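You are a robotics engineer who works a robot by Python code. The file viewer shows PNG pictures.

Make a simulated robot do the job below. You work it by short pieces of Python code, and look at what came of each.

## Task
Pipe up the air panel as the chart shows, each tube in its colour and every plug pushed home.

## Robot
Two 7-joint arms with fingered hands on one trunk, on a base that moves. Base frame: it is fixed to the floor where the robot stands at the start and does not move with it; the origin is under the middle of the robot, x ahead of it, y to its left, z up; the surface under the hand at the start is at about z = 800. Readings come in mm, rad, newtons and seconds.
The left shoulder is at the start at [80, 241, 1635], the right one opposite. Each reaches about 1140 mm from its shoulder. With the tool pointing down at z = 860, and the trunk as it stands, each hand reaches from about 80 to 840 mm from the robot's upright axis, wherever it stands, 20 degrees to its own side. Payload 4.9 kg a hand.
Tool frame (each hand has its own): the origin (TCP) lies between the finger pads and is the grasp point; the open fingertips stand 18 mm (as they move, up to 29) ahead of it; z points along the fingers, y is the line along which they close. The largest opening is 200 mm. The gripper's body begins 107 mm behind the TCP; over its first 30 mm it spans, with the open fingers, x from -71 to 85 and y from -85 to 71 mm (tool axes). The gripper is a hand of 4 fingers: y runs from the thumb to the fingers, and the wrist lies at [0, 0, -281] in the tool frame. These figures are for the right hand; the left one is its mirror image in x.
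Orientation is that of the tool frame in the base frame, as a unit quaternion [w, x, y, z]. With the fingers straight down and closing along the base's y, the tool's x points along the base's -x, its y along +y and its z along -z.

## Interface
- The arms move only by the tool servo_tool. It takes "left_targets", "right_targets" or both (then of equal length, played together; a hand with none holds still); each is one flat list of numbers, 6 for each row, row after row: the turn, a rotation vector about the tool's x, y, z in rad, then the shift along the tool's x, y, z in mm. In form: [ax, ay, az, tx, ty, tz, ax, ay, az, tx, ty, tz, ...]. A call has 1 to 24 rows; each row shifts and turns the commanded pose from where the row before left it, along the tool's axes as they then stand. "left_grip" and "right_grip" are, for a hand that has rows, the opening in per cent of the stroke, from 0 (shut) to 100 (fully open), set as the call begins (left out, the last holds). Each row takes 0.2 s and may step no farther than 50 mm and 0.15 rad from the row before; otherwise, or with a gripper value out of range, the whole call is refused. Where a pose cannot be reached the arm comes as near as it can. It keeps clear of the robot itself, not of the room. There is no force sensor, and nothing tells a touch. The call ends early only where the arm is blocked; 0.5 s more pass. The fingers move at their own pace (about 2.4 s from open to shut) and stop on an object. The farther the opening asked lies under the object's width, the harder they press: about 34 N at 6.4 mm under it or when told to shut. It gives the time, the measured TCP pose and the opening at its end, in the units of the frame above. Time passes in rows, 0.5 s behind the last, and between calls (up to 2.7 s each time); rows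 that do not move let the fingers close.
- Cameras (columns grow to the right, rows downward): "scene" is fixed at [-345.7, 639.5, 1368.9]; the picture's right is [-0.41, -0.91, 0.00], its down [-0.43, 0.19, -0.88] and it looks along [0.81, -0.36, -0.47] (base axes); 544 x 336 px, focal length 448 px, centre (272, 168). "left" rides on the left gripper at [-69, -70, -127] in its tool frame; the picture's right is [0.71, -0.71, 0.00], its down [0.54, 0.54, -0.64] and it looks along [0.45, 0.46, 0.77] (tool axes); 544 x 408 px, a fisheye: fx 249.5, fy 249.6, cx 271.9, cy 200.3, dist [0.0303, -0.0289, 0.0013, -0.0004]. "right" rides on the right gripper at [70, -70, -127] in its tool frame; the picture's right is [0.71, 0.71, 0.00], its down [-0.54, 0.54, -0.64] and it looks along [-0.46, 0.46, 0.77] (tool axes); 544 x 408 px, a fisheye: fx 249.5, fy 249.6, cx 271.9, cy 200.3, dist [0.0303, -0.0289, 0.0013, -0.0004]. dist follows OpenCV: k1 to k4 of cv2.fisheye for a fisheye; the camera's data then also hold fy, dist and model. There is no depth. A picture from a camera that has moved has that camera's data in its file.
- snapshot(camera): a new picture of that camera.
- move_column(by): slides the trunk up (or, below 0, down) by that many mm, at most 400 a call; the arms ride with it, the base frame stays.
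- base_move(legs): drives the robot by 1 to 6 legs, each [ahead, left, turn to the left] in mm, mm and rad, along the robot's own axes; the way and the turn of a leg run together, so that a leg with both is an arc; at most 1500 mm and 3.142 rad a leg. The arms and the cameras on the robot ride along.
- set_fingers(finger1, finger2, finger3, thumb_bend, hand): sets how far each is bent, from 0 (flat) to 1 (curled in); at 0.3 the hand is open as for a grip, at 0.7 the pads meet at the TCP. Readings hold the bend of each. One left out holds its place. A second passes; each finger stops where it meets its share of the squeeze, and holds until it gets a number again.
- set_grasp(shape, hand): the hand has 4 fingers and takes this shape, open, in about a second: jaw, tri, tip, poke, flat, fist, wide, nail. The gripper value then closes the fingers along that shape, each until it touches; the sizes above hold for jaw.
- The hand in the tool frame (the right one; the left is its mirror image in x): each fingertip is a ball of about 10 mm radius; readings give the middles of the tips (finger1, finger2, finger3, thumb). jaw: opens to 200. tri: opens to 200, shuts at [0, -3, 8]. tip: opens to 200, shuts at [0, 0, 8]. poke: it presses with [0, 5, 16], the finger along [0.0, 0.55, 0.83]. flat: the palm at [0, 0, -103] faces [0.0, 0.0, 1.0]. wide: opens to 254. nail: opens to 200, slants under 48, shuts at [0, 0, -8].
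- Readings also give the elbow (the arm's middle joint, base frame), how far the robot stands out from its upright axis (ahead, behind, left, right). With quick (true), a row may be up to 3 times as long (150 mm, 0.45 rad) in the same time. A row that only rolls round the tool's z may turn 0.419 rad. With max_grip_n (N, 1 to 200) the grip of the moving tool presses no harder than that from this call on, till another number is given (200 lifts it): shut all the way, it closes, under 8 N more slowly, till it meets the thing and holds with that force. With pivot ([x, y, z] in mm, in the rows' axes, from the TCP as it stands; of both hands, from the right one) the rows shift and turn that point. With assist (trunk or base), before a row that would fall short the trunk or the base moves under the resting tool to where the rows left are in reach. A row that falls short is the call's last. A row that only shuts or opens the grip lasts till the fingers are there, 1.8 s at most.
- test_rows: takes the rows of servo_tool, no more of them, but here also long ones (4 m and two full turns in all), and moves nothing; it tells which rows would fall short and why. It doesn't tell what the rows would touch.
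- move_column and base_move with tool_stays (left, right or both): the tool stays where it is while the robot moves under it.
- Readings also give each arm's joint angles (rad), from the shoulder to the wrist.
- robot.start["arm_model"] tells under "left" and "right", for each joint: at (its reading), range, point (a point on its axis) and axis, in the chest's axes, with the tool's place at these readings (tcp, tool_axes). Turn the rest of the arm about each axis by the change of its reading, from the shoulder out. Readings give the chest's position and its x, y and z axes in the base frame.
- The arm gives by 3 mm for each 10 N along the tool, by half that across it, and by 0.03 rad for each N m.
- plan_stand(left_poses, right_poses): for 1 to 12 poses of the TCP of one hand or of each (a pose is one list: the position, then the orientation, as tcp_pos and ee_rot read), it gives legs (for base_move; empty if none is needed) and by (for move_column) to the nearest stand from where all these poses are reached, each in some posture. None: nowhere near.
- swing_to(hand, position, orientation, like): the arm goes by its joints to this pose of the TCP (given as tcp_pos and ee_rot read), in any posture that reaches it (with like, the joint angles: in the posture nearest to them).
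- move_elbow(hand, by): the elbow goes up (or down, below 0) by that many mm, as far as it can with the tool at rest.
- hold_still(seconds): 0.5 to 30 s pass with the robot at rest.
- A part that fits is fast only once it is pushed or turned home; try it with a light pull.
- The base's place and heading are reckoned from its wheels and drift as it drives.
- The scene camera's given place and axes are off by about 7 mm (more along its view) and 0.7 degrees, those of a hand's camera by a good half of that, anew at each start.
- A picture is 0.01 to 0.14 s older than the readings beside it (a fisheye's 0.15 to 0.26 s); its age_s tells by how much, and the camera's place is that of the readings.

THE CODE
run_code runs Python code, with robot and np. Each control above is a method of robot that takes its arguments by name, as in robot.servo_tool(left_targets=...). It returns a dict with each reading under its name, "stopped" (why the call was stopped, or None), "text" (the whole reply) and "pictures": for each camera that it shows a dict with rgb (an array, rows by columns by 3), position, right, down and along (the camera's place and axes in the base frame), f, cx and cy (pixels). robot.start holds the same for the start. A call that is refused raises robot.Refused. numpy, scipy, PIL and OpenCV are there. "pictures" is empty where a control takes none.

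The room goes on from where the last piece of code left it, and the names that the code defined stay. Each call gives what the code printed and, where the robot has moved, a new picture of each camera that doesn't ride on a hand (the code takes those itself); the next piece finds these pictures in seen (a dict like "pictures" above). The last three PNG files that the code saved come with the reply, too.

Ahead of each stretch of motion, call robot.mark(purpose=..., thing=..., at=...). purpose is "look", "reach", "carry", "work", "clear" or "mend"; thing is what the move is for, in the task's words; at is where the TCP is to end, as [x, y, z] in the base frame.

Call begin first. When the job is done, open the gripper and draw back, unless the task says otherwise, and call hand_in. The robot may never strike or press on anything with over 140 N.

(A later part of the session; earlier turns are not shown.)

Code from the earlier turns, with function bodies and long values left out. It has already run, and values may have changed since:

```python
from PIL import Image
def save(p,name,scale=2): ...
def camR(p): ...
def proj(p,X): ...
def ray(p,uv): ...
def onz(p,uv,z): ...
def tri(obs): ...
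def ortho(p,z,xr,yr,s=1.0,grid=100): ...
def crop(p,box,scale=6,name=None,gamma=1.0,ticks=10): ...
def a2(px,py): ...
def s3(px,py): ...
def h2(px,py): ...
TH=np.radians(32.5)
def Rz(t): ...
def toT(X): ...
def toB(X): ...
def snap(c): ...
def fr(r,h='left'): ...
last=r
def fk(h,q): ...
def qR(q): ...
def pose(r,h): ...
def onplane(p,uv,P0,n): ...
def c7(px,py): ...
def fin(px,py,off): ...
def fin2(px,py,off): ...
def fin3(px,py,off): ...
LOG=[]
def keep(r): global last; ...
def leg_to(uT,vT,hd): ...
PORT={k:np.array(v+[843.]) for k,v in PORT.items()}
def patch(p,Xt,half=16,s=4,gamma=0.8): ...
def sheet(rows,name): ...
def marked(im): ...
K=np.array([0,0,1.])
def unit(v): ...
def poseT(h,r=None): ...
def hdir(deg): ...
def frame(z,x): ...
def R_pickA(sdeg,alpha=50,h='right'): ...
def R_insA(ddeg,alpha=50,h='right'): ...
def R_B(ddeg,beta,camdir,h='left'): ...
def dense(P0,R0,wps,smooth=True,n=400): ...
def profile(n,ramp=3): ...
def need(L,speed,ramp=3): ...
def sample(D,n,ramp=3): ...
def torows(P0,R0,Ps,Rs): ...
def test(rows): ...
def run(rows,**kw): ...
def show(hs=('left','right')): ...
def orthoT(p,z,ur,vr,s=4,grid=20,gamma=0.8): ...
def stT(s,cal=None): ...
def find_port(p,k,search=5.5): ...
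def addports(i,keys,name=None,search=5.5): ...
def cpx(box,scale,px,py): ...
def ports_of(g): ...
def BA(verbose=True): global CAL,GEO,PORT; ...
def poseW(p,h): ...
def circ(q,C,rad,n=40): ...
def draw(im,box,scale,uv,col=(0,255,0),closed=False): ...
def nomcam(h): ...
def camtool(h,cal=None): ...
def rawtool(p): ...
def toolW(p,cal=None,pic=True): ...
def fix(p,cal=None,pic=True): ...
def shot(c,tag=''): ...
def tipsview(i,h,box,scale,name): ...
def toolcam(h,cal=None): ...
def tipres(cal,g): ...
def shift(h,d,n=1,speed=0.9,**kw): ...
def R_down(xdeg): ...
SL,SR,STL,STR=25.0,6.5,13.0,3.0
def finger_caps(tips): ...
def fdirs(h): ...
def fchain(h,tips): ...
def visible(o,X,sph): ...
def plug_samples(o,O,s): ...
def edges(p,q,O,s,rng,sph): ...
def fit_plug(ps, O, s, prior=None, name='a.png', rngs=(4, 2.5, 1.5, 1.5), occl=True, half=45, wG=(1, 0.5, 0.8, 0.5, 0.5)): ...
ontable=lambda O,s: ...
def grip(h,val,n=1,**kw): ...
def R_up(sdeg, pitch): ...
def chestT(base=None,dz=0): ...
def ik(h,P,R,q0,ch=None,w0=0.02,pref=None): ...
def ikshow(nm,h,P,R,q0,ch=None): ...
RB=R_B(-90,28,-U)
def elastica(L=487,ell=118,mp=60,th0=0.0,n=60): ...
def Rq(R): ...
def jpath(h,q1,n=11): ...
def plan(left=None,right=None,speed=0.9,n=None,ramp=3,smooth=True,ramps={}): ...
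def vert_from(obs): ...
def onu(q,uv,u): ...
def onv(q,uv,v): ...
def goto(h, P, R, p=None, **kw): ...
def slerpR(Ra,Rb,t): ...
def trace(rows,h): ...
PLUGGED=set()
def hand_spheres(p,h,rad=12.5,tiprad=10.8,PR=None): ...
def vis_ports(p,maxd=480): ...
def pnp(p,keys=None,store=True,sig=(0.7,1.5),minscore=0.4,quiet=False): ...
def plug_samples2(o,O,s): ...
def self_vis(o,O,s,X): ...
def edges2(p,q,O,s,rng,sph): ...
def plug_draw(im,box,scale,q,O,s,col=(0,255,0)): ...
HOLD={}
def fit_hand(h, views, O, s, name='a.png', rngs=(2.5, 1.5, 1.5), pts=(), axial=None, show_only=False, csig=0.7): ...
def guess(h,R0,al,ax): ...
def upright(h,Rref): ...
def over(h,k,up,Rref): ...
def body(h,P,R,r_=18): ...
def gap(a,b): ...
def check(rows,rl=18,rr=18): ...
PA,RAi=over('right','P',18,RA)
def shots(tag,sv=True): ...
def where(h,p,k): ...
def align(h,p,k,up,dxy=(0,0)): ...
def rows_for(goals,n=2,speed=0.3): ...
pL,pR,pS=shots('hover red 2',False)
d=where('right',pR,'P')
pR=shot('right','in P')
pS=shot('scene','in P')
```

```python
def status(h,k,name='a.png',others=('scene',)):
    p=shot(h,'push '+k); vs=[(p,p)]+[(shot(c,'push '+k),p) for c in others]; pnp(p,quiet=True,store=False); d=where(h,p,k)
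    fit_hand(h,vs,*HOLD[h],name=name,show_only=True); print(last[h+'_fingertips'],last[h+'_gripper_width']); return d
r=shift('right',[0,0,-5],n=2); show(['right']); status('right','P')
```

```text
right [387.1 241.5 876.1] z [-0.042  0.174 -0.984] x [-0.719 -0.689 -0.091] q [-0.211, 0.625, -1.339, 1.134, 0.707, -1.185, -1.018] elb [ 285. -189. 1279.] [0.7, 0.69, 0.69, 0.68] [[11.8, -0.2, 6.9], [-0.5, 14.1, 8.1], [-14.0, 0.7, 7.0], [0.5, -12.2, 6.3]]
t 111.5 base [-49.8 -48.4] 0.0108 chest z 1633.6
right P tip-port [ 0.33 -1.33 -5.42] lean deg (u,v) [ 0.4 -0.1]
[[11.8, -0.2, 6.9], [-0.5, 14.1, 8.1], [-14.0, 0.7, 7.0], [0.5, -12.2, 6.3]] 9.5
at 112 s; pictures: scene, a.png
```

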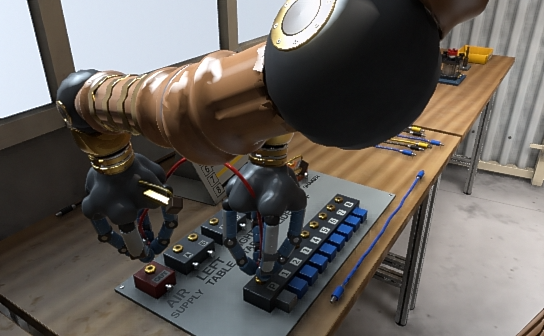

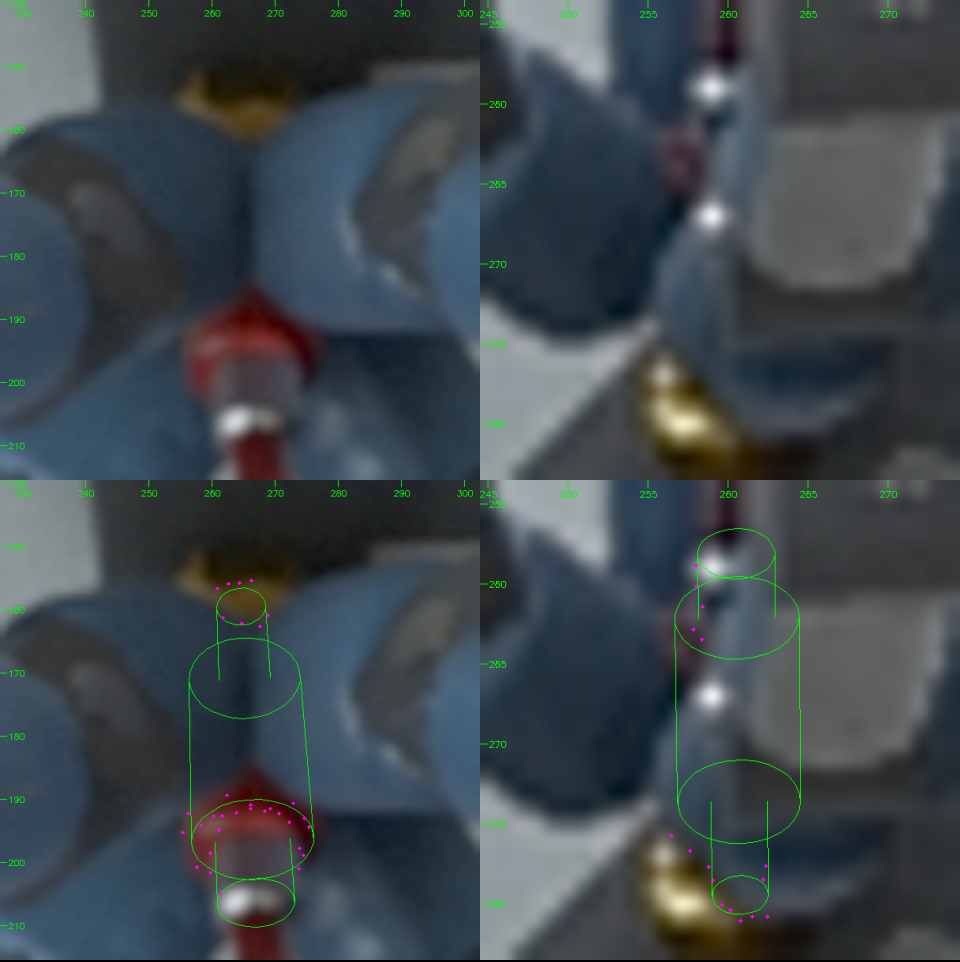

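```python
r=shift('right',[0,0.5,-8],n=3); show(['right']); status('right','P')
```

```text
right [387.2 243.5 867.9] z [-0.043  0.172 -0.984] x [-0.721 -0.688 -0.088] q [-0.225, 0.625, -1.333, 1.11, 0.709, -1.171, -1.023] elb [ 287. -186. 1280.] [0.7, 0.68, 0.69, 0.68] [[12.2, 1.5, 6.6], [-0.5, 14.1, 8.1], [-14.0, 0.7, 7.0], [0.5, -12.2, 6.3]]
t 115.5 base [-49.7 -48.5] 0.0108 chest z 1634.8
right P tip-port [  0.12  -1.23 -12.47] lean deg (u,v) [ 0.4 -0.2]
[[12.2, 1.5, 6.6], [-0.5, 14.1, 8.1], [-14.0, 0.7, 7.0], [0.5, -12.2, 6.3]] 9.8
at 115 s; pictures: scene, a.png
```

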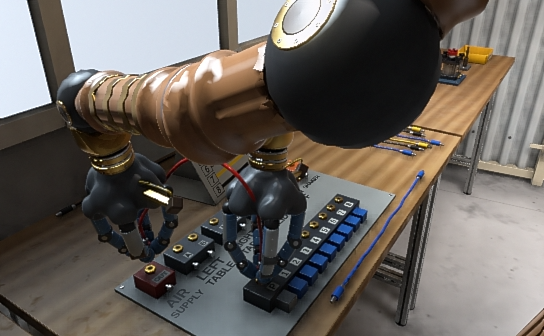

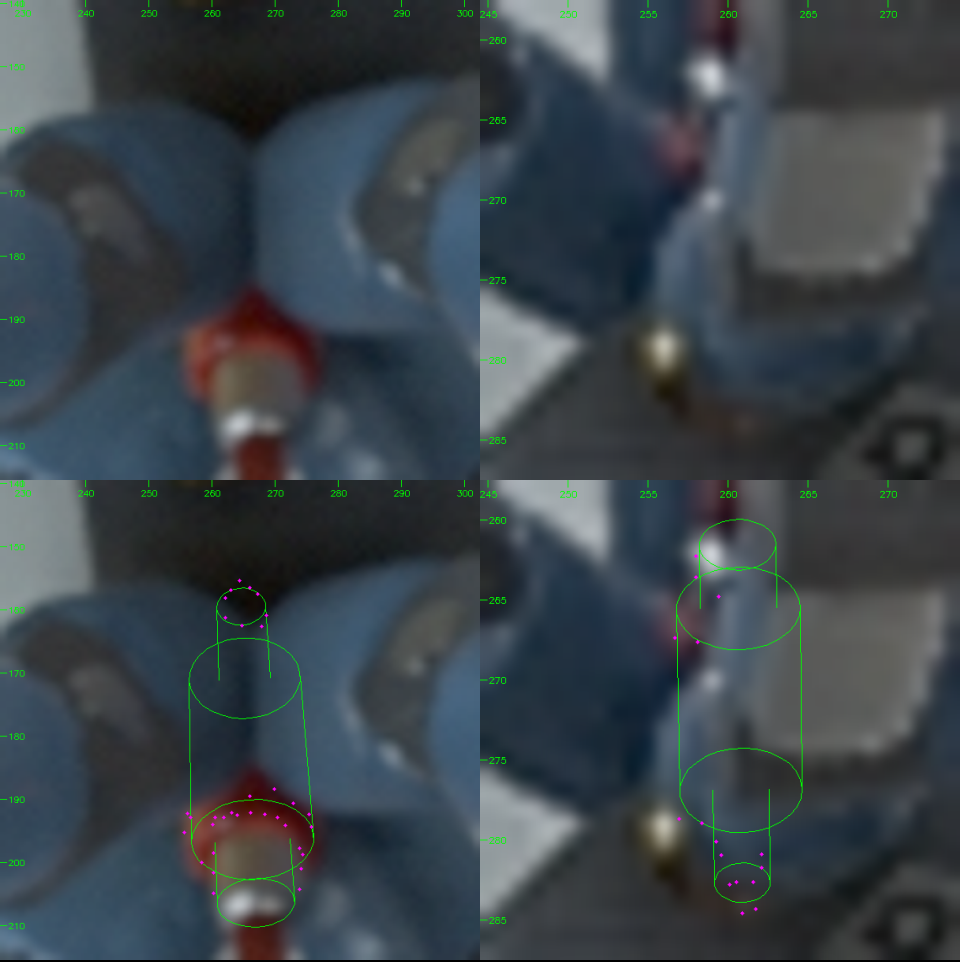

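```python
r=shift('right',[0,0,-3],n=1); show(['right']); status('right','P')
```

```text
right [387.2 243.2 867.6] z [-0.042  0.174 -0.984] x [-0.721 -0.687 -0.091] q [-0.225, 0.625, -1.333, 1.108, 0.709, -1.168, -1.025] elb [ 287. -186. 1280.] [0.7, 0.68, 0.69, 0.68] [[12.2, 1.5, 6.6], [-0.5, 14.1, 8.1], [-14.0, 0.7, 7.0], [0.5, -12.2, 6.3]]
t 115.8 base [-49.8 -48.4] 0.0108 chest z 1635.0
right P tip-port [  0.36  -0.93 -13.93] lean deg (u,v) [ 0.4 -0. ]
[[12.2, 1.5, 6.6], [-0.5, 14.1, 8.1], [-14.0, 0.7, 7.0], [0.5, -12.2, 6.3]] 9.8
at 116 s; pictures: scene, a.png
```

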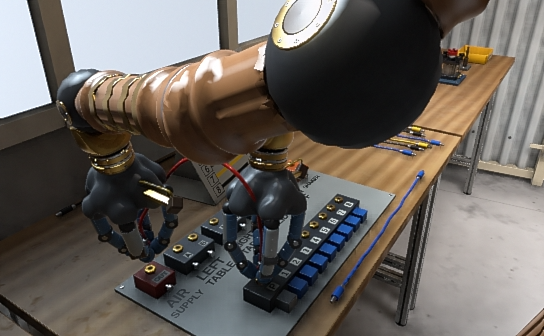

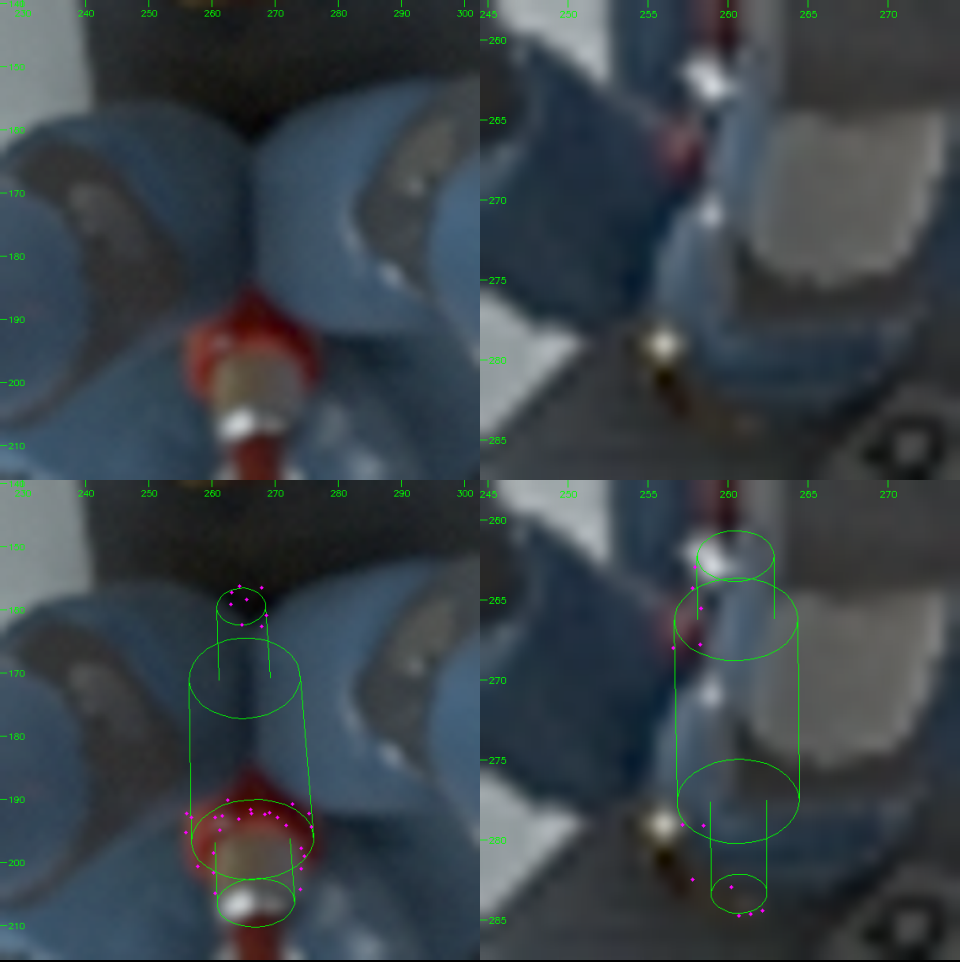

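```python
q_home=np.array(last['right_joint angles'])
r=shift('right',[0,0,9],n=2); show(['right']); status('right','P')
print('fk dz',(fk('right',last['right_joint angles'])[0]-fk('right',q_home)[0]).round(1))
```

```text
right [387.  241.5 868.5] z [-0.041  0.172 -0.984] x [-0.721 -0.687 -0.09 ] q [-0.216, 0.621, -1.335, 1.122, 0.703, -1.176, -1.021] elb [ 280. -187. 1274.] [0.7, 0.68, 0.69, 0.68] [[12.2, 1.5, 6.6], [-0.5, 14.1, 8.1], [-14.8, 0.2, 6.6], [0.5, -12.2, 6.3]]
t 116.7 base [-49.8 -48.3] 0.0108 chest z 1634.2
right P tip-port [  0.22  -1.38 -13.46] lean deg (u,v) [ 0.4 -0.1]
[[12.2, 1.5, 6.6], [-0.5, 14.1, 8.1], [-14.8, 0.2, 6.6], [0.5, -12.2, 6.3]] 9.8
fk dz [-1.1 -1.2  2.1]
at 117 s; pictures: scene, a.png
```

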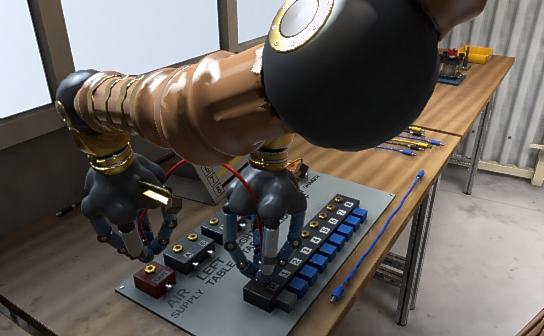

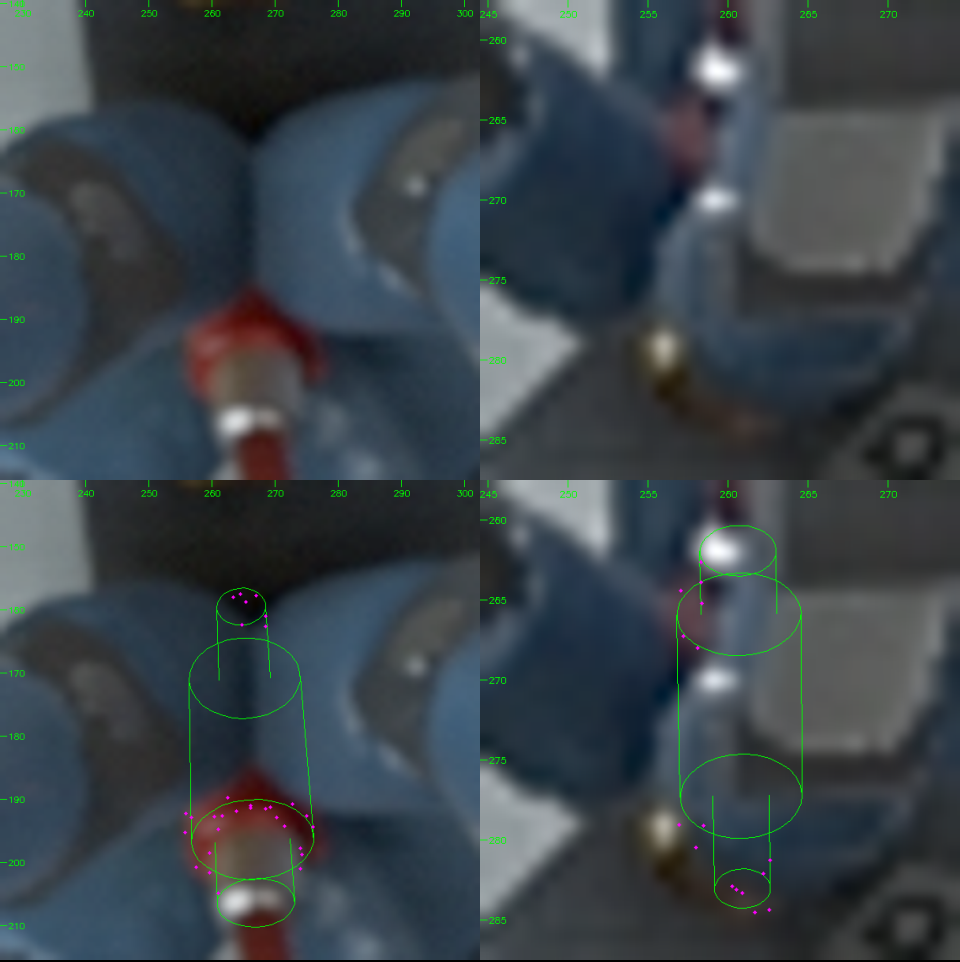

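```python
PLUGGED.add('P')
P,R=poseT('right')
tgt=P+np.array([25,-105,55])
robot.mark(purpose="clear",thing="red plug in P",at=toB(tgt).round().tolist())
r=grip('right',24); 
r=run(plan(right=[(P+np.array([0,-14,28]),R),(tgt,R)],speed=0.55,ramp=2)); show()
pL,pR,pS=shots('after P')
```

```text
left [563.1 334.3 895.7] z [ 0.034 -0.195 -0.98 ] x [ 0.716  0.689 -0.112] q [1.237, 0.716, -1.662, 1.356, 0.92, -1.271, -0.59] elb [ 158.  454. 1294.] [0.7, 0.69, 0.69, 0.68] [[-11.7, -1.1, 7.1], [-0.1, 13.3, 6.8], [13.8, 0.3, 6.9], [-0.1, -13.6, 7.1]]
right [410.7 136.  923.2] z [-0.042  0.174 -0.984] x [-0.721 -0.687 -0.091] q [0.232, 0.548, -1.511, 1.487, 0.642, -1.375, -1.101] elb [ 268. -300. 1253.] [0.6, 0.6, 0.6, 0.6] [[33.5, -0.1, 8.6], [-0.5, 34.3, 8.2], [-33.6, 0.3, 8.2], [0.2, -32.5, 8.4]]
t 120.5 base [-49.8 -48.4] 0.0108 chest z 1633.9
at 121 s; pictures: scene, left.png, right.png, scene.png
```

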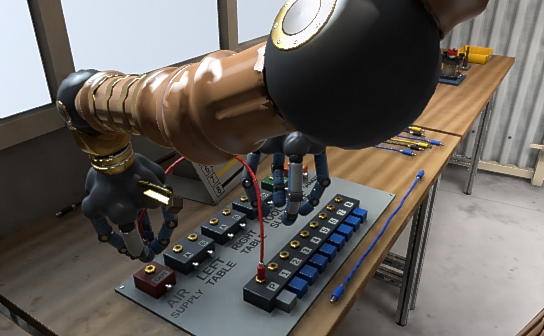

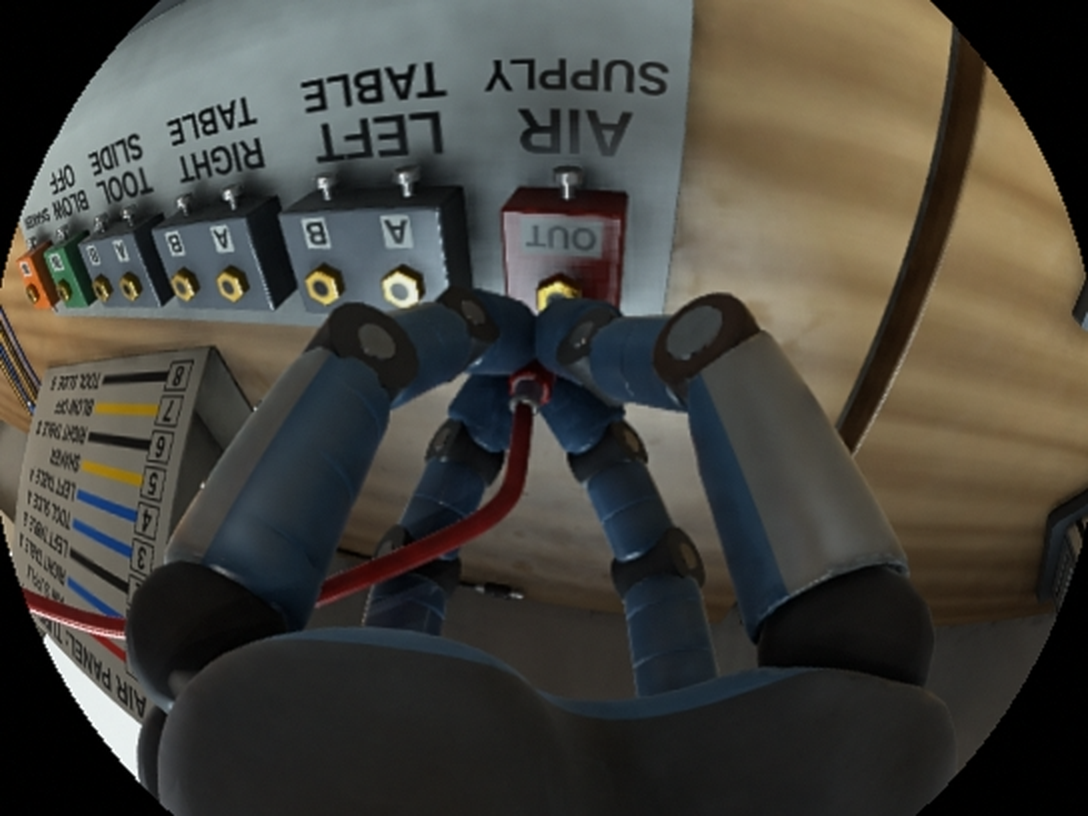

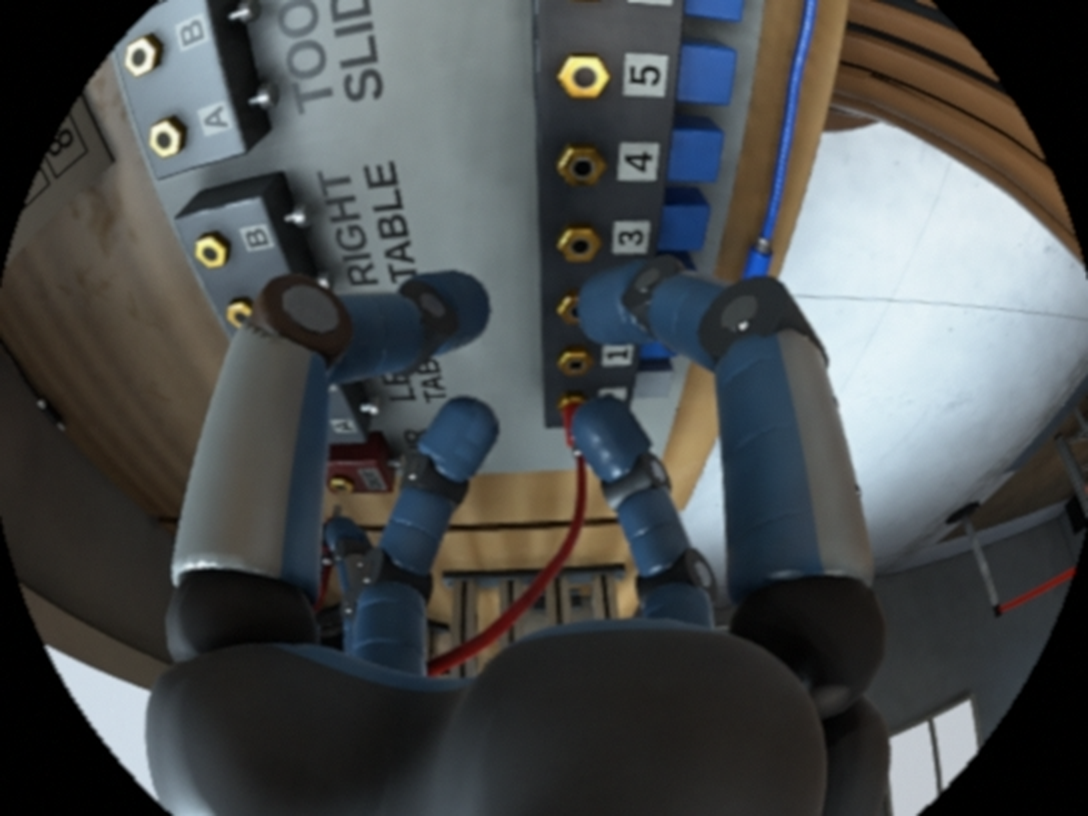

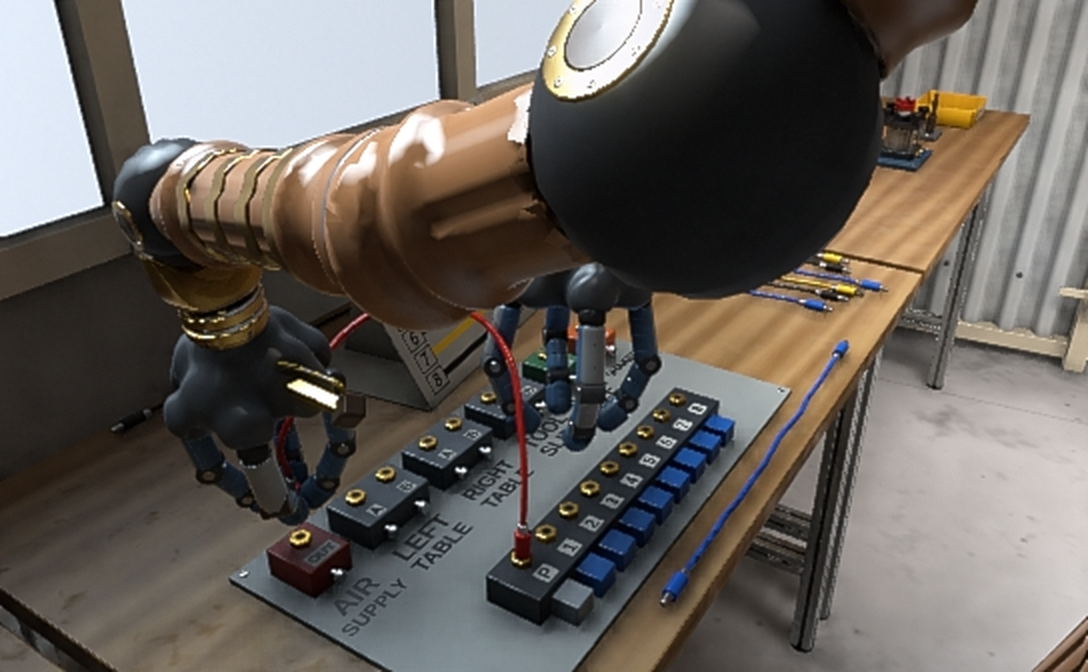

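```python
pnp(pL); pnp(pR)
O,s=fit_plug([pS,pR],PORT['P'],-K,lambda O,s:np.r_[(s+K)/0.03,(O-PORT['P'])[:2]/0.5],name='a.png',half=25,wG=(1,0,0.8,0.8,0),rngs=(1.5,1.2)); print(O-PORT['P'])
fit_hand('left',[(pL,pL),(pR,pL),(LOG[69],LOG[68])],*HOLD['left'],name='b.png',axial=14.7)
where('left',pL,'AS')
crop(pS,(245,255,280,292),20,'c.png',0.7,5)
```

```text
pnp 84 left [-0.32 -0.31  0.16] [-0.2 -0.1 -0.2] {'LB': 0.03, 'RA': 0.03, 'RB': 0.07}
pnp 85 right [ 0.02 -0.73 -0.17] [-0.   1.3 -0.4] {'1': 0.37, '3': 0.05, '4': 0.07, '5': 0.11, 'RB': 0.11, 'TA': 0.19}
plug O [387.13 245.25 845.53] s [ 0.003  0.005 -1.   ] sd [0.27 0.33 0.26] [1.3 0.9] n [34, 23] cost 7.0
[-0.28673703 -0.45844036 -0.0107261 ]
left O [ 2.69 -1.55 21.67] s [ 0.099 -0.152  0.983] tilt 10.4 tip [ 3.97 -3.53 34.45] sd tip [0.84 0.33 0.25] sd ang [1.2 0.7] axial 14.8 off [-0.2 -0.8 -0.1] n [27, 26, 25]
left AS tip-port [ 0.32 -0.5  15.43] lean deg (u,v) [-0.1 -1. ]
at 121 s; pictures: a.png, b.png, c.png
```

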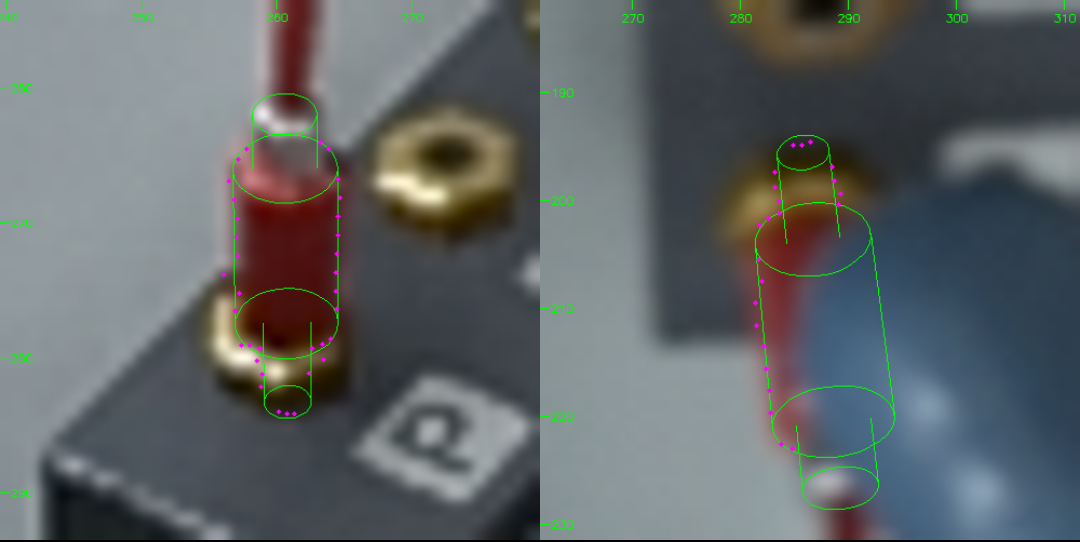

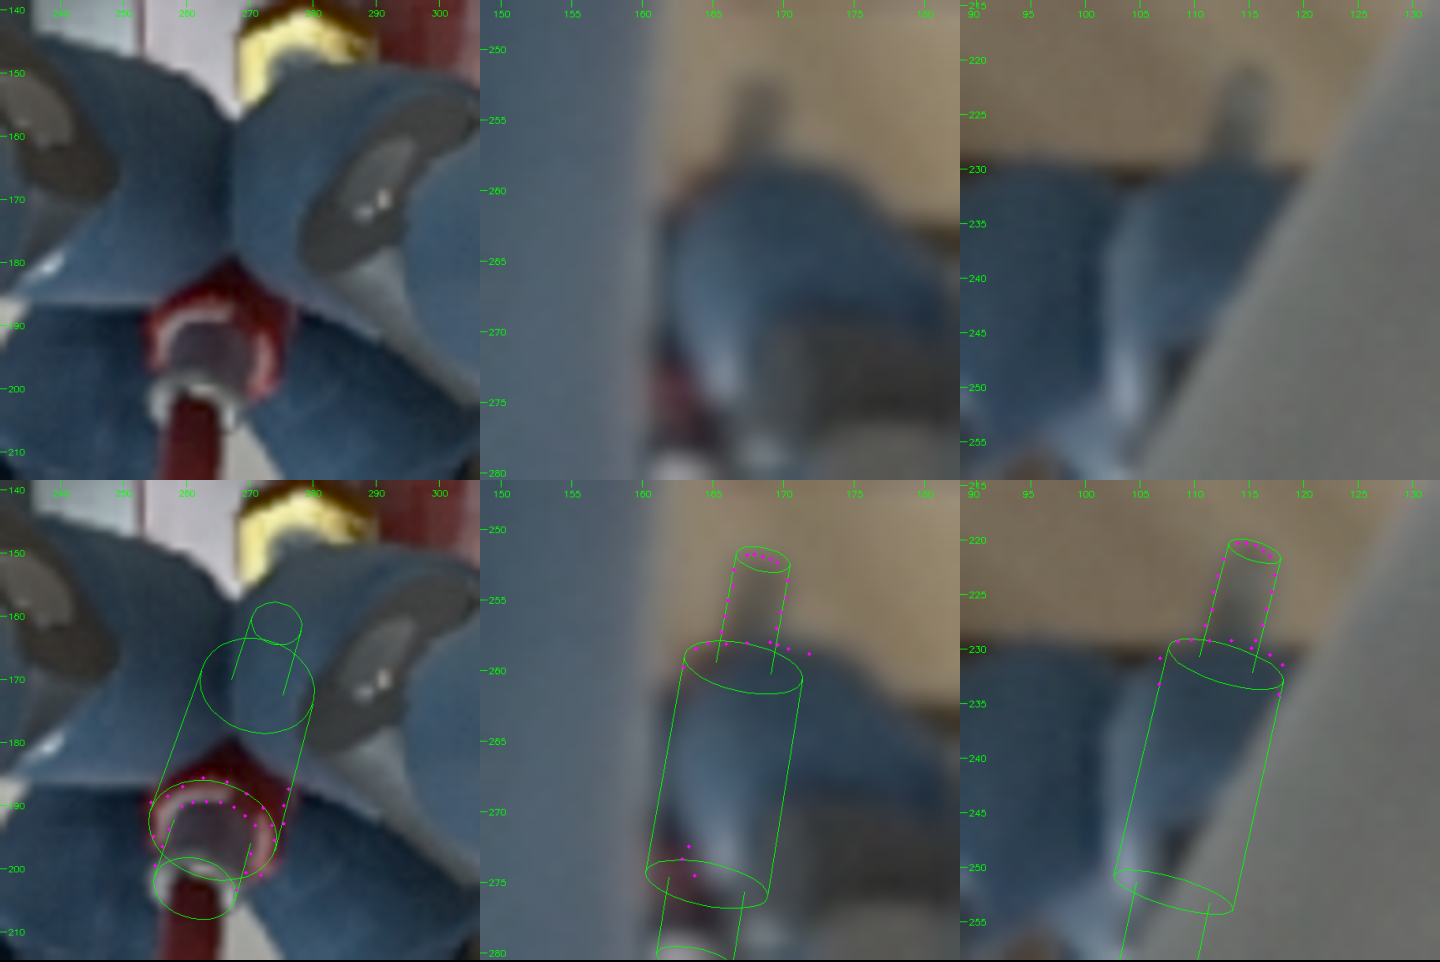

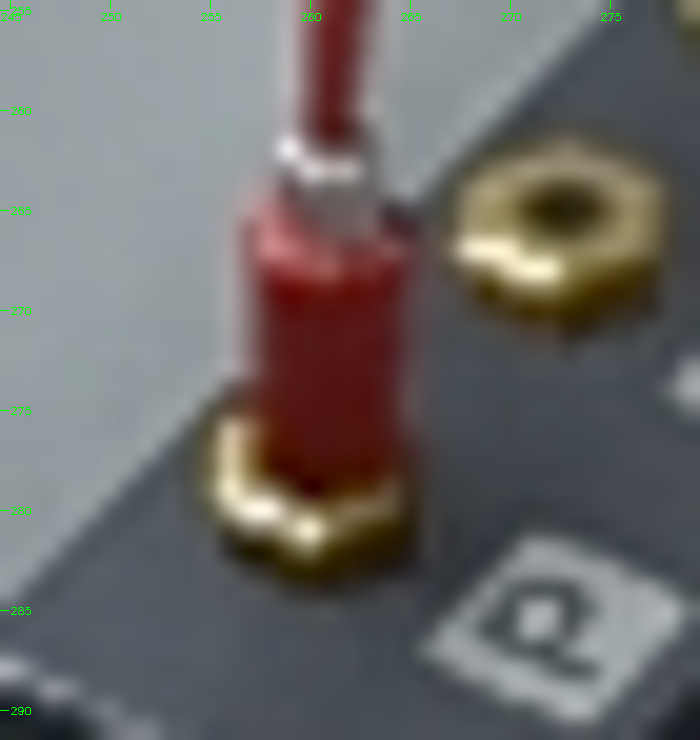

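```python
CMD={}
def enter(h,p,k,depth=6,dxy=(0,0)):
    P0,R0,P,R=align(h,p,k,3,dxy)
    robot.mark(purpose="work",thing="plug into port "+k,at=toB(P-16*K).round().tolist())
    n=max(2,int(np.ceil(np.linalg.norm(P-P0)/9))); Ps,Rs=sample(dense(P0,R0,[(P,R)]),n,1.2)
    m=3; Ps=np.vstack([Ps,[P-K*(3+depth)*(i+1)/m for i in range(m)]]); Rs=list(Rs)+[R]*m
    CMD[h]=-depth
    return run({h:torows(P0,R0,Ps,Rs)})
r=enter('left',pL,'AS'); show(['left']); status('left','AS',others=('right','scene'))
```

```text
left [562.1 332.7 874.1] z [ 0.035 -0.179 -0.983] x [ 0.717  0.69  -0.1  ] q [1.215, 0.698, -1.662, 1.304, 0.899, -1.232, -0.604] elb [ 164.  450. 1287.] [0.7, 0.69, 0.69, 0.68] [[-11.7, -1.1, 7.1], [-0.1, 13.3, 6.8], [13.8, 0.3, 6.9], [-0.1, -13.6, 7.1]]
t 121.9 base [-49.8 -48.4] 0.0108 chest z 1634.3
left AS tip-port [-0.02 -0.15 -5.94] lean deg (u,v) [-0.  -0.1]
[[-11.7, -1.1, 7.1], [-0.1, 13.3, 6.8], [13.8, 0.3, 6.9], [-0.1, -13.6, 7.1]] 10.4
at 122 s; pictures: scene, a.png
```

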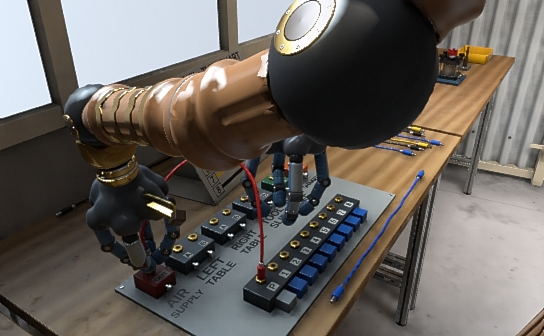

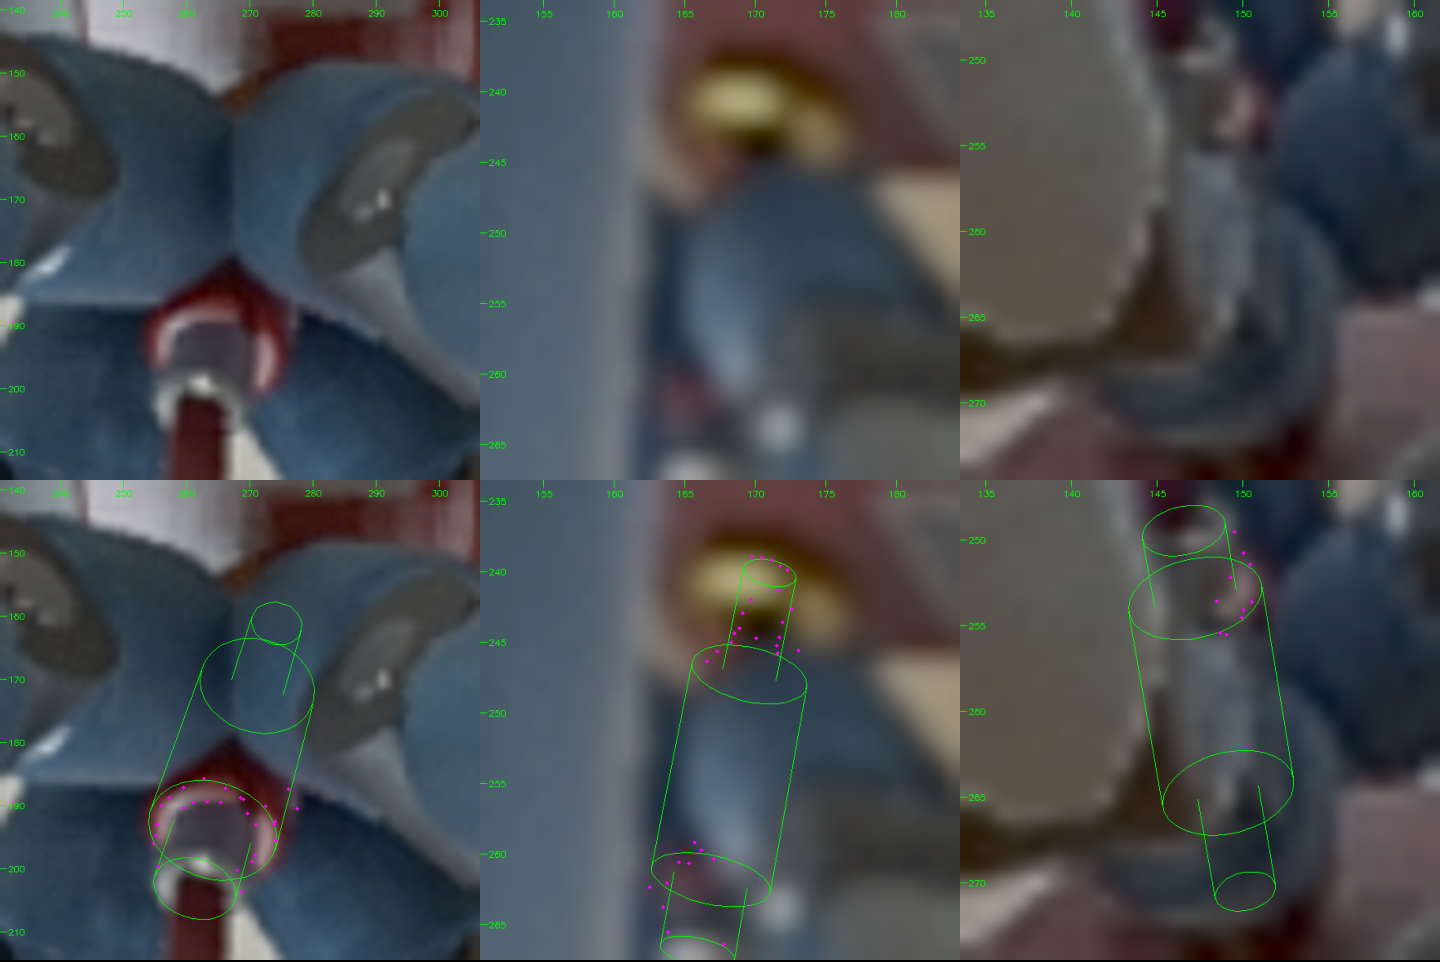

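```python
def push_home(h,k,to=-19.0):
    r=shift(h,[0,0,to-CMD[h]],n=3); p=shot(h,'home '+k); pnp(p,quiet=True,store=False); d1=where(h,p,k); q1=np.array(last[h+'_joint angles']); z1=poseT(h)[0][2]
    CMD[h]=to; return d1
def tug(h,k,to=-11.5):
    r=shift(h,[0,0,to-CMD[h]],n=2); CMD[h]=to; return status(h,k,others=())
d=push_home('left','AS')
if d[2]<-11.8: tug('left','AS')
```

```text
left AS tip-port [  0.38  -0.97 -13.28] lean deg (u,v) [ 0.2 -0.1]
left AS tip-port [  0.14  -0.17 -13.57] lean deg (u,v) [-0.1 -0.1]
[[-11.7, -1.1, 7.1], [-0.1, 13.3, 6.8], [13.8, 0.3, 6.9], [-0.1, -13.6, 7.1]] 10.4
at 123 s; pictures: scene, a.png
```

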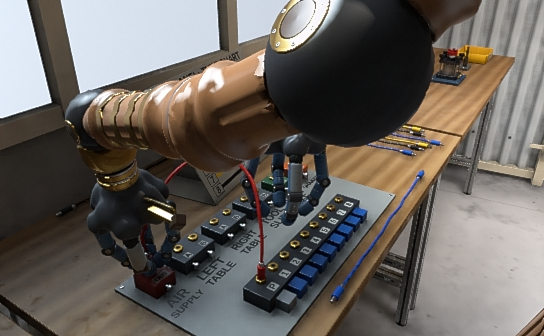

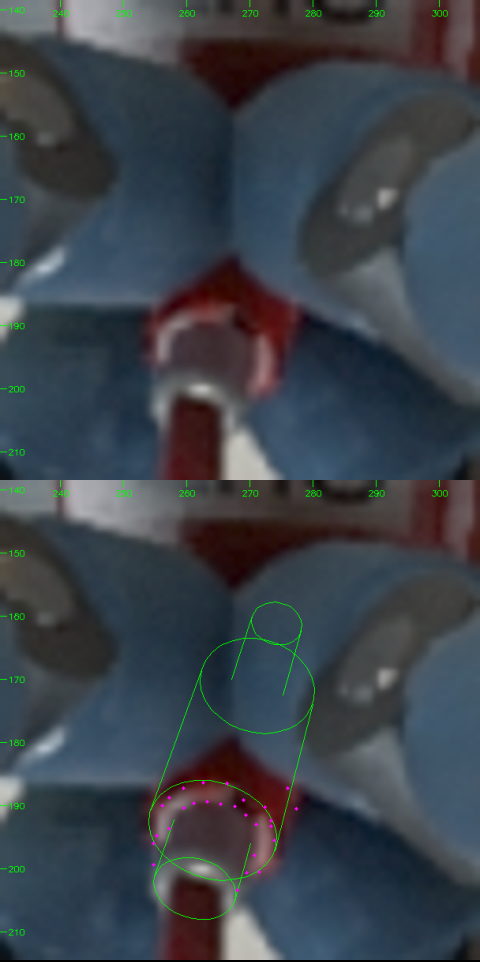

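```python
PLUGGED.add('AS')
P,R=poseT('left'); PR_,RR_=poseT('right')
wl=[(P+np.array([0,14,30]),R),(P+np.array([-5,75,110]),slerpR(R,RB,0.5)),(np.array([535,390,1130.]),RB)]
wr=[(np.array([385,-150,960.]),slerpR(RR_,R_down(180),0.5)),(np.array([359,-444,868.]),R_down(180))]
rows=plan(left=wl,right=wr,speed=0.9,ramp=2.5); test(rows)
robot.mark(purpose="clear",thing="red plug in AIR SUPPLY",at=toB(wl[-1][0]).round().tolist())
r=grip('left',24)
robot.mark(purpose="reach",thing="blue tube's near plug",at=toB([359,-444,804]).round().tolist())
r=run(rows)
r=keep(robot.set_grasp(shape='nail',hand='right')); show()
pL,pR,pS=shots('after AS')
```

```text
16 rows; every row is in reach
left fingertips at the last pose, as now bent (base frame): [[238.0, 602.0, 1129.0], [255.0, 611.0, 1130.0], [246.0, 626.0, 1121.0], [230.0, 615.0, 1121.0]]
right fingertips at the last pose, as now bent (base frame): [[512.0, -198.0, 861.0], [523.0, -151.0, 861.0], [570.0, -162.0, 861.0], [559.0, -208.0, 861.0]]
left [ 533.7  389.7 1132. ] z [ 0.005 -0.466 -0.885] x [ 0.7    0.633 -0.33 ] q [1.422, 0.885, -1.454, 1.634, 1.367, -1.627, -0.616] elb [ 116.  537. 1358.] [0.6, 0.6, 0.61, 0.6] [[-33.4, -0.7, 8.1], [-0.1, 33.4, 7.5], [33.5, -0.7, 8.1], [1.1, -34.5, 7.1]]
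right [ 360.3 -441.9  870.2] z [-0.002 -0.001 -1.   ] x [-1.    -0.002  0.002] q [1.639, 0.923, -2.306, 1.785, 0.698, -1.168, -0.972] elb [  41. -627. 1344.] [0.0, 0.31, 0.12, 0.31] [[142.7, 0.4, -10.2], [0.3, 107.4, 8.5], [-135.8, -0.1, -4.7], [0.0, -110.0, 9.2]]
t 129.5 base [-49.8 -48.4] 0.0108 chest z 1634.2
at 130 s; pictures: scene, left.png, right.png, scene.png
```

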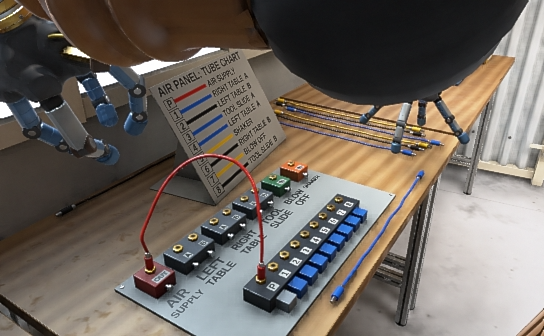

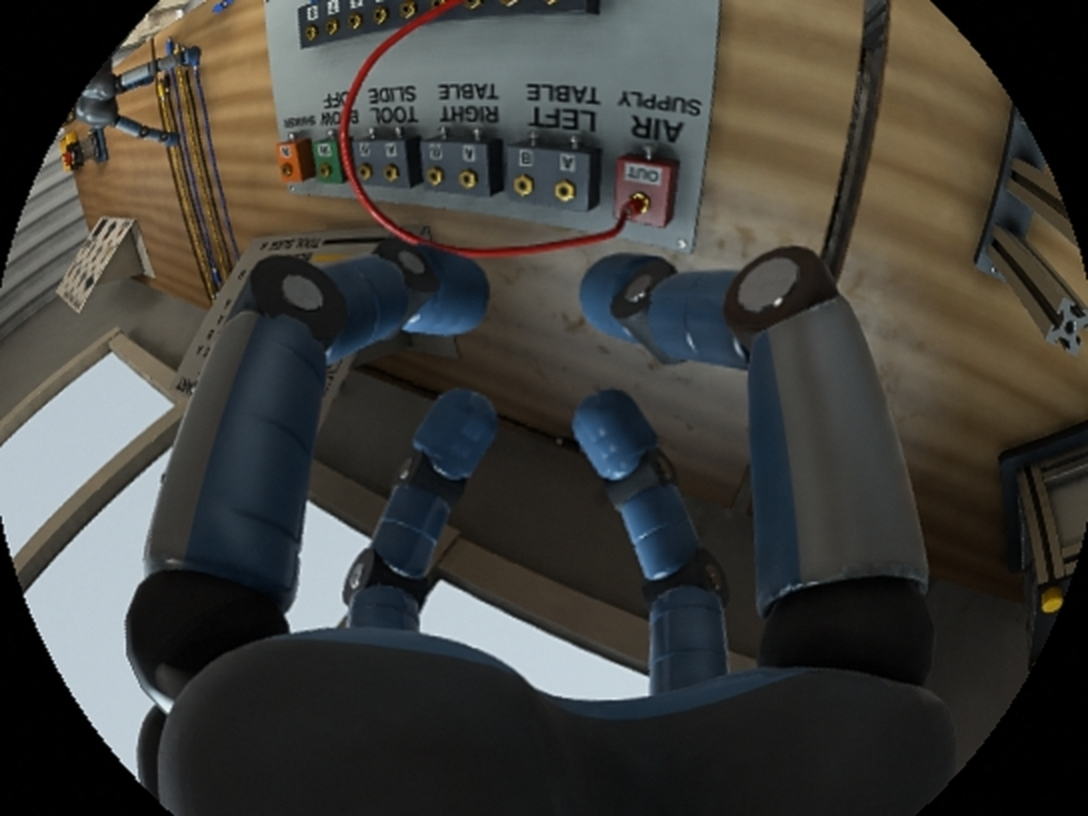

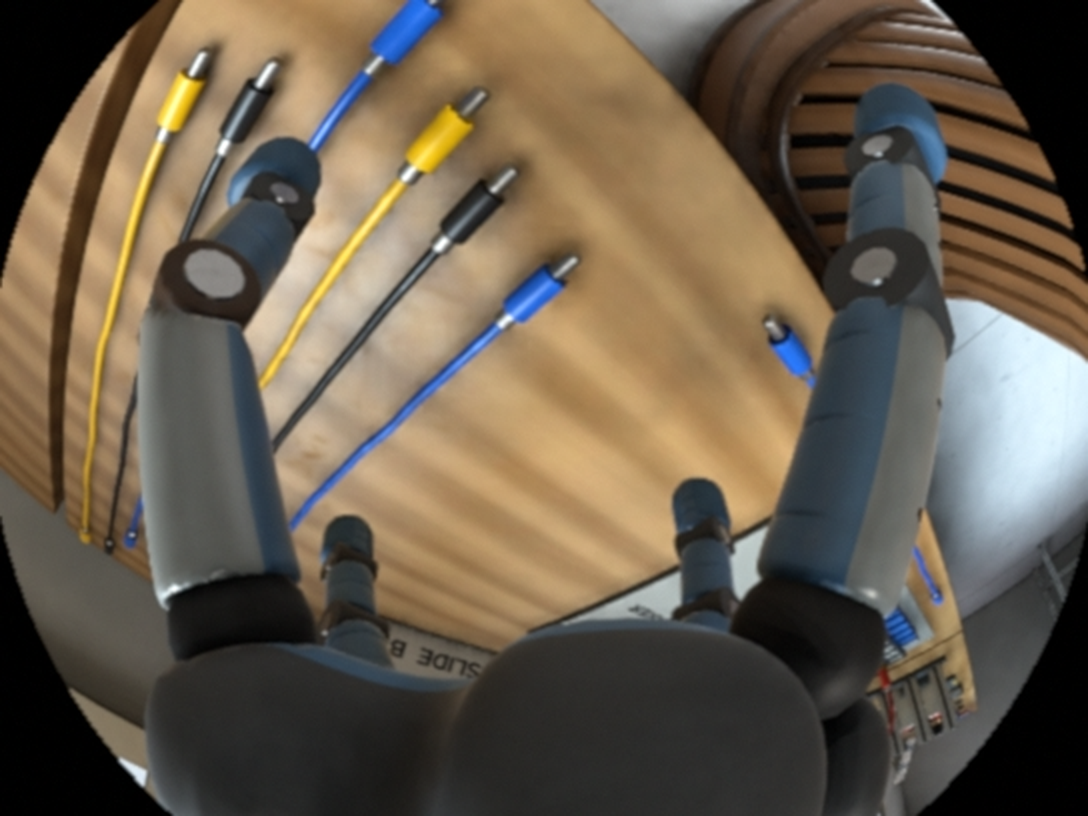

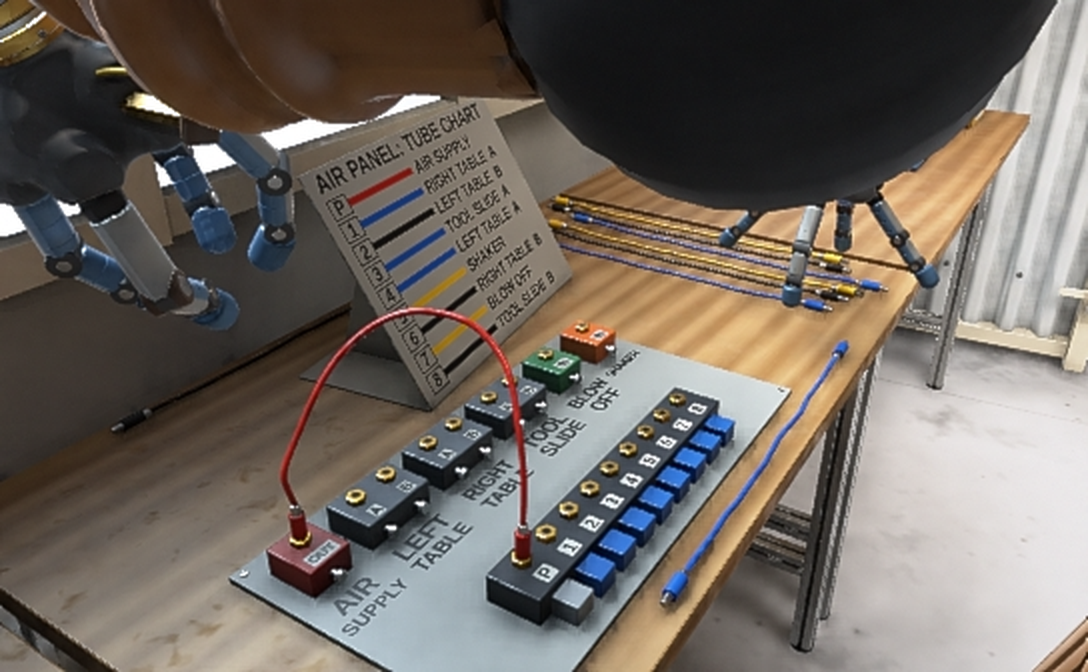

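```python
ZP=807.3
TP={}
for nm,px in {'bl1':(556,278),'bk1':(490,192),'ye1':(460,118),'bk2':(258,92),'ye2':(190,84)}.items():
    TP[nm]=fit_plug([pR],toT(onz(fix(pR),h2(*px),ZP)),hdir(180),ontable,name='a.png' if nm=='bl1' else None,half=35)
def dims(p,O,s):
    q=fix(p); O=toB(O); s=toB(s); ok,t,nn,G=edges2(p,q,O,s,1.8,None); X,N,G=plug_samples2(q['position'],O,s)
    n=unit(np.cross(s,O-q['position'])); out={}
    for g in(0,1,5):
        m=ok&(G==g); pts=np.array([onplane(q,uv,O,unit(np.cross(n,s))) for uv in t[m]]); lat=(pts-O)@n; out[g]=round((np.median(lat[lat>0])-np.median(lat[lat<0]))/2,2)
    return out
for nm in('bl1','bk1','ye1'): print(nm,dims(pR,*TP[nm]))
Image.fromarray(orthoT(fix(pR),ZP,(300,400),(-530,-420),9,10)).save('b.png')
```

```text
plug O [ 348.84 -443.74  807.25] s [-1.    -0.004 -0.   ] sd [0.22 0.19 0.3 ] [0.7 0.5] n [37] cost 6.9
plug O [ 338.61 -487.57  807.18] s [-1.     0.001  0.002] sd [0.22 0.15 0.33] [0.6 0.6] n [39] cost 12.8
plug O [ 324.48 -517.12  807.24] s [-1.    -0.018 -0.   ] sd [0.18 0.14 0.31] [0.5 0.6] n [38] cost 7.6
plug O [ 364.74 -591.05  807.24] s [-1.    -0.011  0.003] sd [0.25 0.21 0.31] [0.7 0.7] n [36] cost 10.7
plug O [ 380.69 -624.78  807.25] s [-1.    -0.016  0.001] sd [0.26 0.27 0.3 ] [0.8 0.7] n [38] cost 10.2
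numpy/_core/fromnumeric.py:3860: RuntimeWarning: Mean of empty slice.
  return _methods._mean(a, axis=axis, dtype=dtype,
numpy/_core/_methods.py:144: RuntimeWarning: invalid value encountered in scalar divide
  ret = ret.dtype.type(ret / rcount)
bl1 {0: np.float64(6.5), 1: np.float64(nan), 5: np.float64(nan)}
bk1 {0: np.float64(6.46), 1: np.float64(1.89), 5: np.float64(3.96)}
ye1 {0: np.float64(6.46), 1: np.float64(2.75), 5: np.float64(3.51)}
at 130 s; pictures: a.png, b.png
```

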